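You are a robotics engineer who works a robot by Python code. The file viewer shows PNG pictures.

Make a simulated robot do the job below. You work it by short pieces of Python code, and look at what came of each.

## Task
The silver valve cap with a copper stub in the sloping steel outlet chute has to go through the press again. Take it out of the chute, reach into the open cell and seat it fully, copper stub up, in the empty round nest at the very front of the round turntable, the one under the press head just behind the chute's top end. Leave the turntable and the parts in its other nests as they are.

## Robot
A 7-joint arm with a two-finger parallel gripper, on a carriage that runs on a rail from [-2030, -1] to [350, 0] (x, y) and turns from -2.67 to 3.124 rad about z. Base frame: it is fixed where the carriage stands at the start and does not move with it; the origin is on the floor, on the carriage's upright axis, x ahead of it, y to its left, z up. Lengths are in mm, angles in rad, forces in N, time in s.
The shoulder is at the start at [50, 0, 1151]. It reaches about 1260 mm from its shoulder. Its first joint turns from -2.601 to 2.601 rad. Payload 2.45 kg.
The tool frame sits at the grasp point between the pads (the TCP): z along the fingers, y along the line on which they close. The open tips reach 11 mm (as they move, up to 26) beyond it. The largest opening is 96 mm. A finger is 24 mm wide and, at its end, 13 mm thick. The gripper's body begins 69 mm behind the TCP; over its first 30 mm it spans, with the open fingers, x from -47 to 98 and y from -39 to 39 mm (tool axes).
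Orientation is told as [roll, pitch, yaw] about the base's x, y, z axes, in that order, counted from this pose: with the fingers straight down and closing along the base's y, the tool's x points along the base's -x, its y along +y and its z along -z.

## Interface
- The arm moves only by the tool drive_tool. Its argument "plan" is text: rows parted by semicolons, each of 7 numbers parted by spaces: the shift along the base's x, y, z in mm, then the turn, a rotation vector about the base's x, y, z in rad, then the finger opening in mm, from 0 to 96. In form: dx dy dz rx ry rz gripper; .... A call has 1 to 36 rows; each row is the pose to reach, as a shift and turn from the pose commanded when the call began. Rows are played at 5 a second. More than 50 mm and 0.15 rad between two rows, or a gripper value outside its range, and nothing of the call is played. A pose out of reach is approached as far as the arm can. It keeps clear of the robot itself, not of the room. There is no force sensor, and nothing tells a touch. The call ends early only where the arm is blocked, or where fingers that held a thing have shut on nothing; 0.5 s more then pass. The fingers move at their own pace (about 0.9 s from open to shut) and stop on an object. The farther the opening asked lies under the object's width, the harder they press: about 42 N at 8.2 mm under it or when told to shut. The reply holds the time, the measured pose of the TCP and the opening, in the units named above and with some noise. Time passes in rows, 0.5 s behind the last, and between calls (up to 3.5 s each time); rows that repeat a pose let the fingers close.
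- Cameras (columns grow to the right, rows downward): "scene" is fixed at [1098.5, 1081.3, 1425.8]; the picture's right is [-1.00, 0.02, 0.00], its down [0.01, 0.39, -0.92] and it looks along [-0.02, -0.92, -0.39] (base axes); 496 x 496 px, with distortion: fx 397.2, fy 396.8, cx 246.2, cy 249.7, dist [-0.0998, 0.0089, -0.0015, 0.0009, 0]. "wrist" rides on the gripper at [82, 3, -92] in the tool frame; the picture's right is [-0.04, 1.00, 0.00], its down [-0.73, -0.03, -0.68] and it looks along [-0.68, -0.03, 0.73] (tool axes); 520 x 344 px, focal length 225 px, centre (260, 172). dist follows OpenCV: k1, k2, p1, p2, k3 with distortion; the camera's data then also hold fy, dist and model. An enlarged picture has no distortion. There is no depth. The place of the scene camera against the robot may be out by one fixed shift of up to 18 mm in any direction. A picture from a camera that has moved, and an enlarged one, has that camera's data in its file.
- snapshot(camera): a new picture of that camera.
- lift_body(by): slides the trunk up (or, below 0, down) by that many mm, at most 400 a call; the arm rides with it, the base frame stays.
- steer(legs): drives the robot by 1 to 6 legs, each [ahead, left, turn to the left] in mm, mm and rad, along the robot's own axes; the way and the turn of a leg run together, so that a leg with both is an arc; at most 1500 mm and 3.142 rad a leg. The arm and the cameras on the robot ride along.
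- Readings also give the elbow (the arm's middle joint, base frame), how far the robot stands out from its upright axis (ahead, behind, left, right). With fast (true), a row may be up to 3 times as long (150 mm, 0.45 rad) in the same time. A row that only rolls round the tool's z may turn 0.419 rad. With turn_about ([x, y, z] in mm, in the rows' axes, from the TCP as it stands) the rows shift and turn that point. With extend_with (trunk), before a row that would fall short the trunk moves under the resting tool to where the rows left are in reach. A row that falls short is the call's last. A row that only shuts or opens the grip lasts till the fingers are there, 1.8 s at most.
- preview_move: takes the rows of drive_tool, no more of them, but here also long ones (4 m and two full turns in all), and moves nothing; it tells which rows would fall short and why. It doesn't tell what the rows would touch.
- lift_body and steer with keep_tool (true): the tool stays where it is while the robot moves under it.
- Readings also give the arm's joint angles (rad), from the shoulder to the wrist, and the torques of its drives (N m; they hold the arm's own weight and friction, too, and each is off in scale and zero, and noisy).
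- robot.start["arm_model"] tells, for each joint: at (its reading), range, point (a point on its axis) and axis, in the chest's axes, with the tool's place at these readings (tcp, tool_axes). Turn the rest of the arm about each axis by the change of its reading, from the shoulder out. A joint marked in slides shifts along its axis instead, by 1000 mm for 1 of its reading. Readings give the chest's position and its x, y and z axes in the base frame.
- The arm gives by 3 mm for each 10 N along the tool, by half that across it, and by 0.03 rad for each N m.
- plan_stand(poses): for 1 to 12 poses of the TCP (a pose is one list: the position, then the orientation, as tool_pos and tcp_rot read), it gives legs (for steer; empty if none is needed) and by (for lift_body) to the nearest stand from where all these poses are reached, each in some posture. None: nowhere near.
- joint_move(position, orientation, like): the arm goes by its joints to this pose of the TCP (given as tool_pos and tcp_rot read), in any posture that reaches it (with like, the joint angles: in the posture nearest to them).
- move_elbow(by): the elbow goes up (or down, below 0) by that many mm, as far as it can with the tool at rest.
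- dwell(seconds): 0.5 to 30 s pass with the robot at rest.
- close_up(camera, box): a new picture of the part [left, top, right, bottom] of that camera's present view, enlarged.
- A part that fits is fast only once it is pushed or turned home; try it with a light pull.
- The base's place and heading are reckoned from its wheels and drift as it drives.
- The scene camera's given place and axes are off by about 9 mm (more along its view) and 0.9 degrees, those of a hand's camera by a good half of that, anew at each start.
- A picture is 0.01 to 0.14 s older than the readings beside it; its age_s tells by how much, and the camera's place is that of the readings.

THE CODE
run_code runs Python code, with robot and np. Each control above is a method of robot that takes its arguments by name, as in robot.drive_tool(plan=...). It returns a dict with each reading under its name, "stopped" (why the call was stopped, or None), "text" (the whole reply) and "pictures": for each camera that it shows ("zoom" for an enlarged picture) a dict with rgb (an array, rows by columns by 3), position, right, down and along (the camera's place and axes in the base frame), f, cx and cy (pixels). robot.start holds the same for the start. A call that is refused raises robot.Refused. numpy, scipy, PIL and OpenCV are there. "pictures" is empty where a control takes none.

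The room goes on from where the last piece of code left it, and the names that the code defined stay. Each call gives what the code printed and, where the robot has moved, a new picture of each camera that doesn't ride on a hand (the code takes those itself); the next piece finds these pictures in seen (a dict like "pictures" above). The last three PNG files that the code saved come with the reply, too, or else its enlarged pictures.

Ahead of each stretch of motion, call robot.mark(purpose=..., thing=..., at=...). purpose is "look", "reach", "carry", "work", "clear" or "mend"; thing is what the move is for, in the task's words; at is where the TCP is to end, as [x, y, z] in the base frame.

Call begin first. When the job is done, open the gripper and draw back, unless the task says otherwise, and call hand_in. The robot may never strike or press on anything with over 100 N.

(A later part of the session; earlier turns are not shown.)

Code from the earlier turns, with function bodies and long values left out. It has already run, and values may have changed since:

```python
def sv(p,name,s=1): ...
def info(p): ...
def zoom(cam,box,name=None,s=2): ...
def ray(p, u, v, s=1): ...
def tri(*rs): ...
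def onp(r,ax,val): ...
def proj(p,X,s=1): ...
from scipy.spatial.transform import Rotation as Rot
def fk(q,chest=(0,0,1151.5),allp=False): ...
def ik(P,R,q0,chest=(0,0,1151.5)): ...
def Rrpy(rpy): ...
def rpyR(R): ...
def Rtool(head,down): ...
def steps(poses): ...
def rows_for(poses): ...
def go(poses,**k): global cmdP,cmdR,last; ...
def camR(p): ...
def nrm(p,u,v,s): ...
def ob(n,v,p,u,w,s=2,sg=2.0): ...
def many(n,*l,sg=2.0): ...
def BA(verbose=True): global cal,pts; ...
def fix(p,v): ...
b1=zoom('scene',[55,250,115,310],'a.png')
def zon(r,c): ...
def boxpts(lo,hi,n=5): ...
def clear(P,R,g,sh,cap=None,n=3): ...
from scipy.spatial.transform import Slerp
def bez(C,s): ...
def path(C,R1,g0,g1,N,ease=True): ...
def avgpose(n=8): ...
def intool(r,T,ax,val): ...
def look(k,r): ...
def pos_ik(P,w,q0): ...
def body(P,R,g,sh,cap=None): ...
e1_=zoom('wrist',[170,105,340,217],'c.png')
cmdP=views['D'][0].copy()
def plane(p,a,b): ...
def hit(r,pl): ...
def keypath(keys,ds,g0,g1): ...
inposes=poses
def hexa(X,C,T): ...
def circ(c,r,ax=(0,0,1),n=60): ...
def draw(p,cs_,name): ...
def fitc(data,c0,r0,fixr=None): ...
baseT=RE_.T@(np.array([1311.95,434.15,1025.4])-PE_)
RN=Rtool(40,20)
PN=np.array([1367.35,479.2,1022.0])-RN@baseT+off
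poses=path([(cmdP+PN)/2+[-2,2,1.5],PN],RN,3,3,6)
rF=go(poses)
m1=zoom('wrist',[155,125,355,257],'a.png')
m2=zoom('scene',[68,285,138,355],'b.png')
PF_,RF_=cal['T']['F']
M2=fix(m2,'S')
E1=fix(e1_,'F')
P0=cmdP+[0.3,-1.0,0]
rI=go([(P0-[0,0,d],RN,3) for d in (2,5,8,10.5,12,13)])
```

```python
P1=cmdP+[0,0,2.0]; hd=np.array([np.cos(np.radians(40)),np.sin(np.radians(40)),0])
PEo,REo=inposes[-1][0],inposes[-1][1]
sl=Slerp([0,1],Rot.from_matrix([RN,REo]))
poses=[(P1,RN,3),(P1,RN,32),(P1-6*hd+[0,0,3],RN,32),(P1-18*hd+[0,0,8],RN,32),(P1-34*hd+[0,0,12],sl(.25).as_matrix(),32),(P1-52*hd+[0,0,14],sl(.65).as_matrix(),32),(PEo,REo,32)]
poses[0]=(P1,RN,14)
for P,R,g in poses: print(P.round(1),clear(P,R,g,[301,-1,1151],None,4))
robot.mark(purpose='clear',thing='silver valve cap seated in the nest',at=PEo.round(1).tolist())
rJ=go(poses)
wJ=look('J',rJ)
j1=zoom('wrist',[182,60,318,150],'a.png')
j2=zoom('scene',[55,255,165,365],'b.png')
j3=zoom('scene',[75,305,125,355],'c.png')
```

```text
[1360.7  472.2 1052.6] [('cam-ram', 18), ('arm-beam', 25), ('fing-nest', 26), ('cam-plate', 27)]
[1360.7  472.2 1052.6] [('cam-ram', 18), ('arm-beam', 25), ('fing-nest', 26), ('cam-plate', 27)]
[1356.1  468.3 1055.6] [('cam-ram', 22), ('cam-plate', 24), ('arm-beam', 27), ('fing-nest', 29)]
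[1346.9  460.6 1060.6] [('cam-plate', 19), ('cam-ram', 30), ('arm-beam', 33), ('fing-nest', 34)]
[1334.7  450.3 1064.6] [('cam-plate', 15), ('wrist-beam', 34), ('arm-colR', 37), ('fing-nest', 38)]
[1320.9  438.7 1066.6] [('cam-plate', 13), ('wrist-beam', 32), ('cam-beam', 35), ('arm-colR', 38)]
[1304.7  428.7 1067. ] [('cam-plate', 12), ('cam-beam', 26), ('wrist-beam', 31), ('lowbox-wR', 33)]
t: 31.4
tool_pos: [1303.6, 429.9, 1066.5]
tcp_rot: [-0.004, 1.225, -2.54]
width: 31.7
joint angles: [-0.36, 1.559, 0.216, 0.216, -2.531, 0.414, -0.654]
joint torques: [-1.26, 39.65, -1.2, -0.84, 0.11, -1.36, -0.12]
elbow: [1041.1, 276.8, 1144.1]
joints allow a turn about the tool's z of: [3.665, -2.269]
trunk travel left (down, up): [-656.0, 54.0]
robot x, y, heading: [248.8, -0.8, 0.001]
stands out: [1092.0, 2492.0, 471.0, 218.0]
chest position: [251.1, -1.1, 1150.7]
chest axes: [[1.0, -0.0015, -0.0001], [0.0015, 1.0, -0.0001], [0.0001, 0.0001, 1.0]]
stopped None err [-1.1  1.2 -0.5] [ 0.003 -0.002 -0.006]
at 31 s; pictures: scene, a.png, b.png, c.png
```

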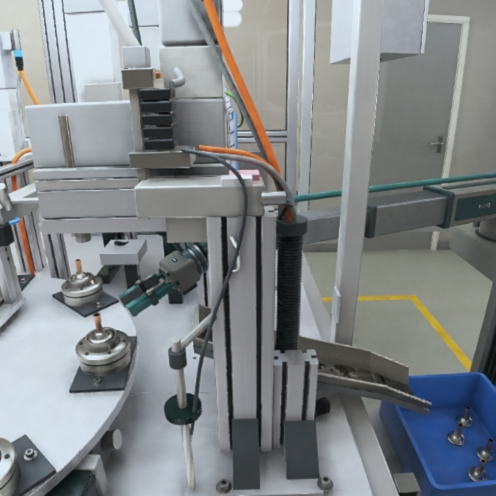

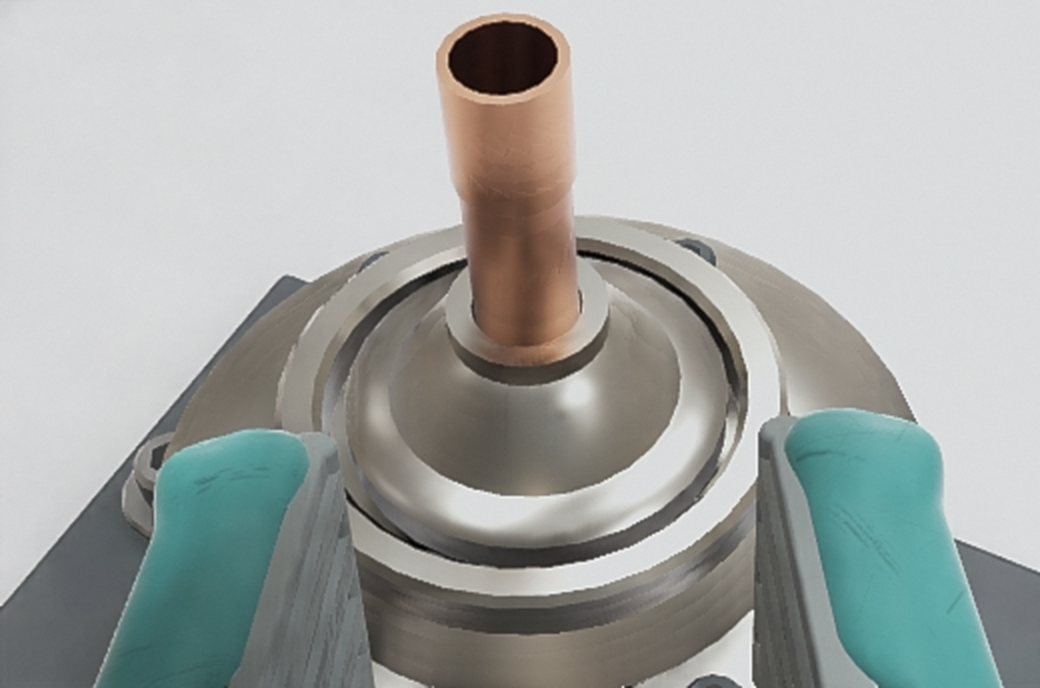

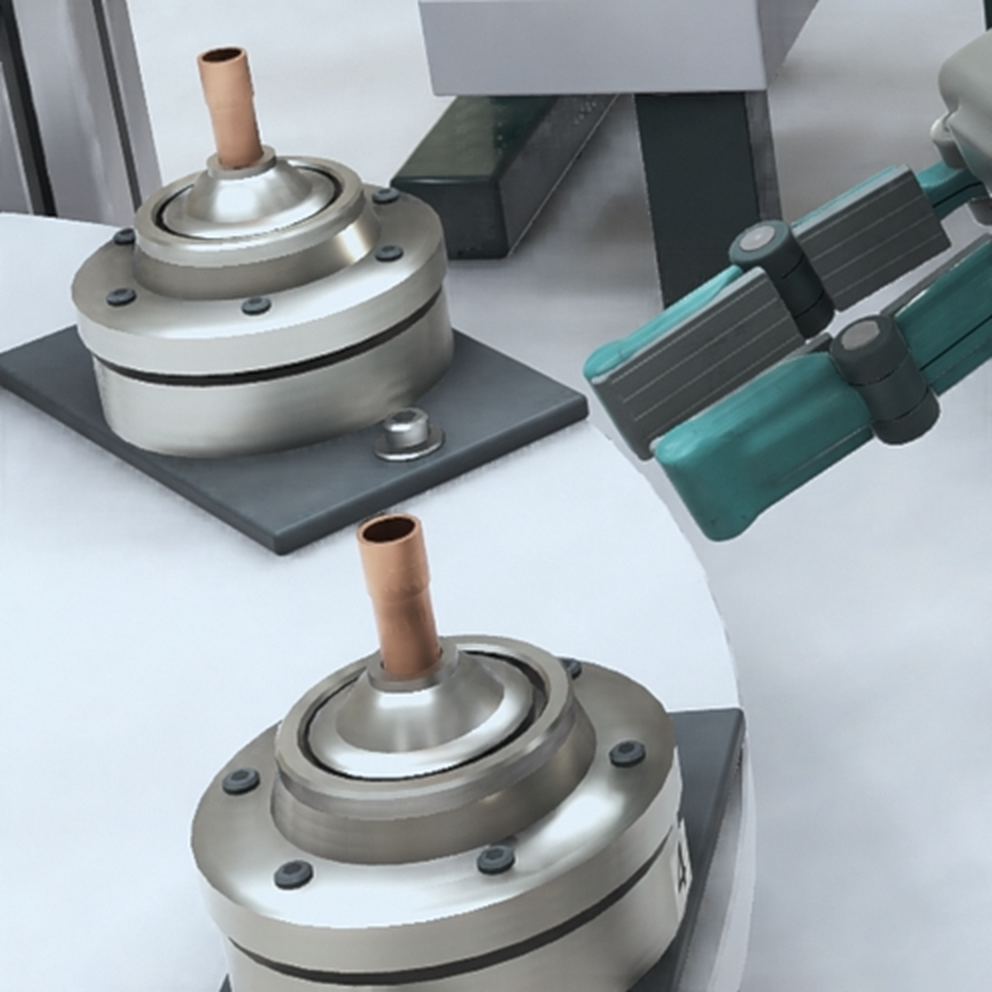

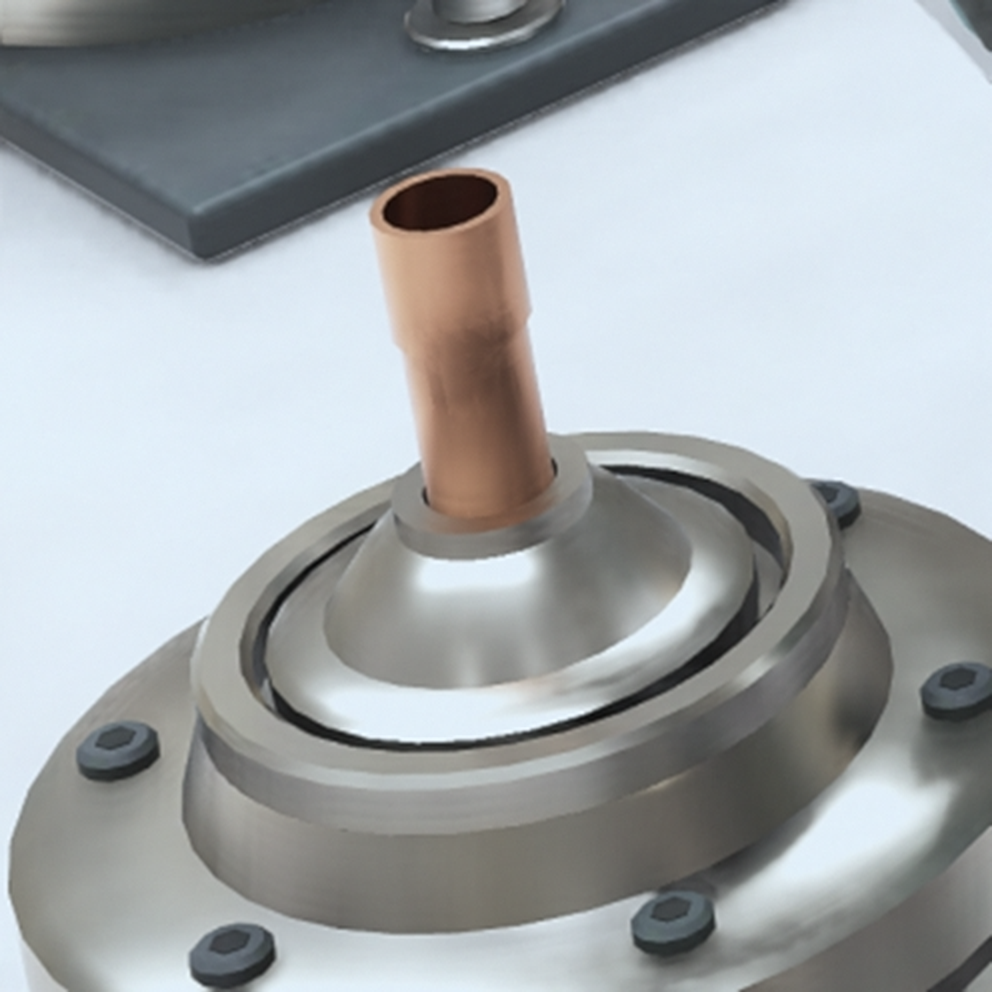

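```python
many('seattop',('J',j1,503,58),('S',j3,440,202)); many('seatcollar',('J',j1,527,309),('S',j3,490,484),sg=3)
BA(False); print('top',pts['seattop']-pts['nest'],'collar',pts['seatcollar']-pts['nest'])
B1=fix(b1,'S'); c2_=onp(ray(B1,428,443,2),2,pts['nest'][2]); print('neighbour',zon(ray(B1,381,178,2),c2_)-c2_)
keys=[(1138,312,35,20,1067),(1105,303,31.5,18,1070),(1058,280,28.5,16,1072),(1000,238,27,15.5,1072),(930,200,28,15.5,1072),(850,165,28,15.5,1072),(775,140,27,15.5,1072)]
poses=keypath(keys,[10,19,26]+[31]*9+[27,19,10],32,32); q=np.array(rJ['joint angles'])
for P,R,g in poses:
    q=ik(P,R,q,chest=(251,-1,1151)); print(P.round(),q[2:].round(3),clear(P,R,g,[301,-1,1151],None,4))
for d in range(0,201,40): print(d,clear(P-[d,0,0],R,32,[301-d,-1,1151],None,2))
print(robot.preview_move(plan=rows_for(poses))['text'])
```

```text
cost 36.7 scene [8.2 8.3 1.2] [-0.0219 -0.01    0.0056] wrist [-5.5  3.4  1. ] [-0.0029 -0.0009 -0.001 ]
sd [2.3036e+00 1.4782e+00 2.2317e+00 2.9000e-03 1.9000e-03 2.2000e-03
 6.9910e-01 1.7920e-01 9.2520e-01 1.2000e-03 1.3000e-03 1.5000e-03]
top [ 0.8704038  -0.05370684 44.92252758] collar [ 0.78817492 -0.10277078 13.46724893]
neighbour [-0.3 -0.1 44.4]
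[1297.  423. 1068.] [ 0.211  0.211 -2.549  0.394 -0.633] [('cam-plate', 12), ('cam-beam', 21), ('lowbox-wR', 29), ('wrist-beam', 33)]
[1281.  411. 1070.] [ 0.2    0.2   -2.595  0.352 -0.578] [('cam-plate', 11), ('cam-beam', 12), ('lowbox-wR', 24), ('arm-post', 34)]
[1260.  395. 1071.] [ 0.186  0.186 -2.635  0.312 -0.531] [('cam-beam', 12), ('cam-plate', 14), ('lowbox-wR', 25), ('arm-post', 35)]
[1236.  375. 1072.] [ 0.17   0.17  -2.649  0.287 -0.513] [('cam-beam', 13), ('cam-plate', 30), ('wrist-colR', 31), ('arm-post', 39)]
[1212.  353. 1072.] [ 0.155  0.155 -2.648  0.278 -0.514] [('cam-beam', 13), ('wrist-colR', 29), ('fing-wR', 34), ('neck-colR', 38)]
[1187.  334. 1072.] [ 0.14   0.14  -2.627  0.279 -0.536] [('cam-beam', 13), ('fing-wR', 30), ('neck-colR', 33), ('wrist-colR', 39)]
[1160.  318. 1072.] [ 0.125  0.125 -2.585  0.285 -0.58 ] [('cam-beam', 18), ('body-colR', 30), ('neck-colR', 31), ('fing-wR', 38)]
[1131.  305. 1072.] [ 0.109  0.109 -2.537  0.293 -0.63 ] [('body-colR', 31), ('fing-colR', 38), ('neck-colR', 39), ('cam-beam', 43)]
[1102.  293. 1072.] [ 0.094  0.094 -2.499  0.299 -0.671] [('body-colR', 33), ('fing-colR', 34), ('cam-colR', 52), ('lowbox-colR', 57)]
[1073.  280. 1072.] [ 0.078  0.078 -2.476  0.303 -0.695] [('fing-colR', 36), ('body-colR', 45), ('cam-colR', 57), ('body-post', 70)]
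[1044.  267. 1072.] [ 0.062  0.062 -2.465  0.303 -0.706] [('fing-colR', 40), ('body-post', 67), ('neck-post', 69), ('body-colR', 71)]
[1014.  255. 1072.] [ 0.046  0.046 -2.466  0.3   -0.706] [('fing-colR', 51), ('body-post', 63), ('fing-post', 64), ('neck-post', 75)]
[ 989.  245. 1072.] [ 0.032  0.032 -2.473  0.296 -0.697] [('body-post', 60), ('fing-post', 60), ('fing-colR', 63), ('neck-post', 84)]
[ 970.  238. 1072.] [ 0.023  0.023 -2.481  0.292 -0.689] [('fing-post', 58), ('body-post', 63), ('fing-colR', 77), ('fing-tab', 84)]
[ 961.  235. 1072.] [ 0.017  0.017 -2.485  0.29  -0.685] [('fing-post', 57), ('body-post', 67), ('fing-tab', 85), ('fing-colR', 85)]
0 [('fing-post', 57), ('body-post', 67)]
40 [('fing-post', 44), ('body-post', 67)]
80 [('fing-post', 36), ('fing-tab', 74)]
120 [('fing-post', 36), ('fing-tab', 86)]
160 [('fing-post', 55), ('fing-tab', 111)]
200 [('fing-post', 89), ('fing-tab', 143)]
every row is in reach
at 31 s; pictures: scene
```

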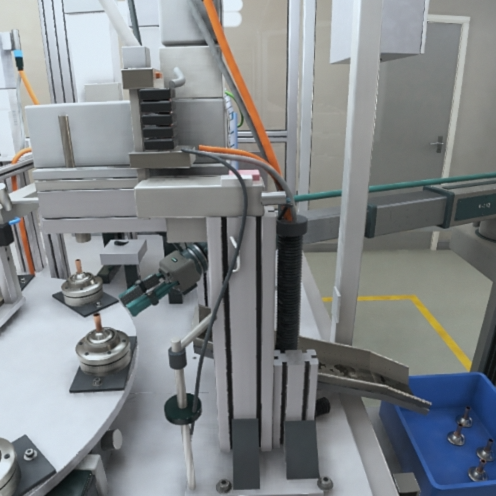

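```python
robot.mark(purpose='clear',thing='hand out of the open cell',at=[781,235,1072])
rK=go(poses)
if rK['stopped'] is None and np.linalg.norm(np.array(rK['tool_pos'])-cmdP)<5:
    rL=robot.steer(legs=[[-180,0,0]]); print(rL['text'],rL['stopped'])
o1=zoom('scene',[0,240,256,496],'a.png')
o2=zoom('scene',[75,305,125,355],'b.png')
```

```text
t: 34.9
tool_pos: [961.1, 234.2, 1072.4]
tcp_rot: [0.012, 1.3, -2.661]
width: 31.7
joint angles: [-0.29, 1.527, 0.017, 0.017, -2.48, 0.286, -0.695]
joint torques: [-0.68, 23.76, -2.28, -1.88, -0.01, -1.08, -0.16]
elbow: [677.2, 113.0, 1133.5]
joints allow a turn about the tool's z of: [3.665, -2.269]
trunk travel left (down, up): [-656.0, 54.0]
robot x, y, heading: [248.8, -0.8, 0.001]
stands out: [747.0, 2492.0, 329.0, 218.0]
chest position: [250.9, -1.2, 1150.7]
chest axes: [[1.0, -0.0015, 0.0], [0.0015, 1.0, 0.0], [0.0, 0.0, 1.0]]
stopped None err [ 0.2 -0.5  0.4] [-0.003 -0.001 -0.002]
t: 36.6
tool_pos: [780.1, 234.9, 1072.3]
tcp_rot: [0.012, 1.3, -2.661]
width: 31.7
joint angles: [-0.29, 1.527, 0.017, 0.017, -2.48, 0.286, -0.693]
joint torques: [-1.14, 23.56, -2.63, -2.28, 0.0, -1.01, -0.2]
elbow: [498.4, 114.3, 1133.3]
trunk travel left (down, up): [-656.0, 54.0]
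robot x, y, heading: [72.9, 3.7, -0.001]
stands out: [748.0, 2312.0, 329.0, 219.0]
chest position: [71.8, 1.0, 1152.0]
chest axes: [[1.0, -0.0014, 0.0002], [0.0014, 1.0, 0.0], [-0.0002, 0.0, 1.0]] None
at 37 s; pictures: scene, a.png, b.png
```

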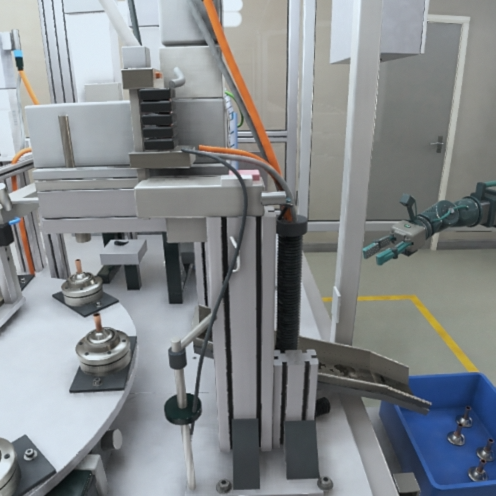

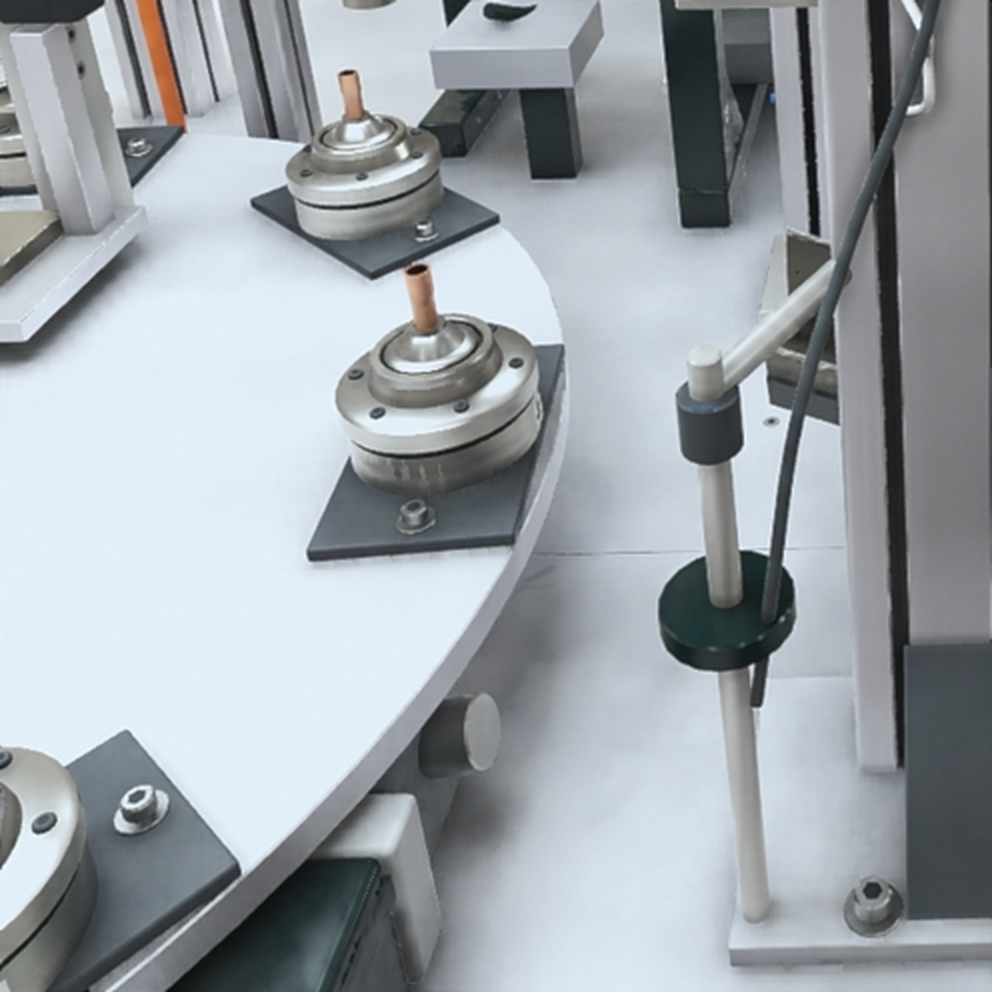

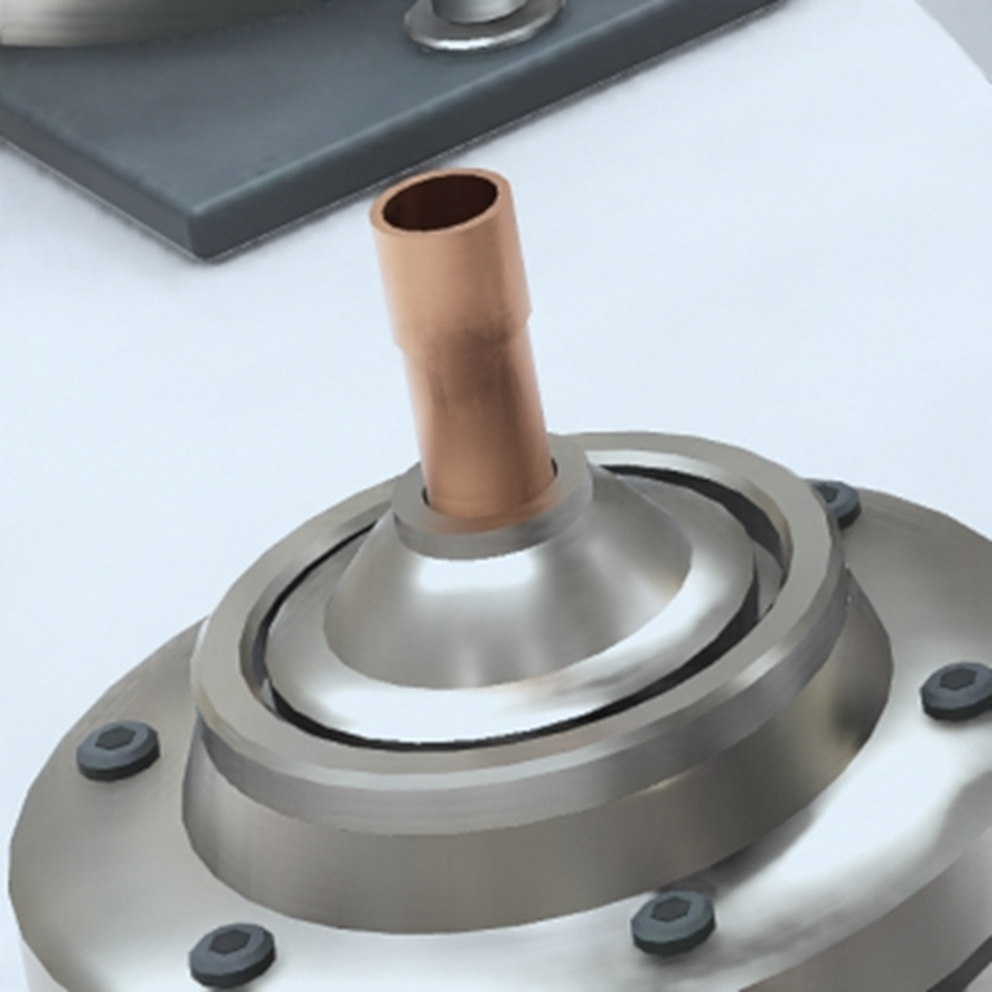

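Request:
hand_in()

```text
Handed in.
```

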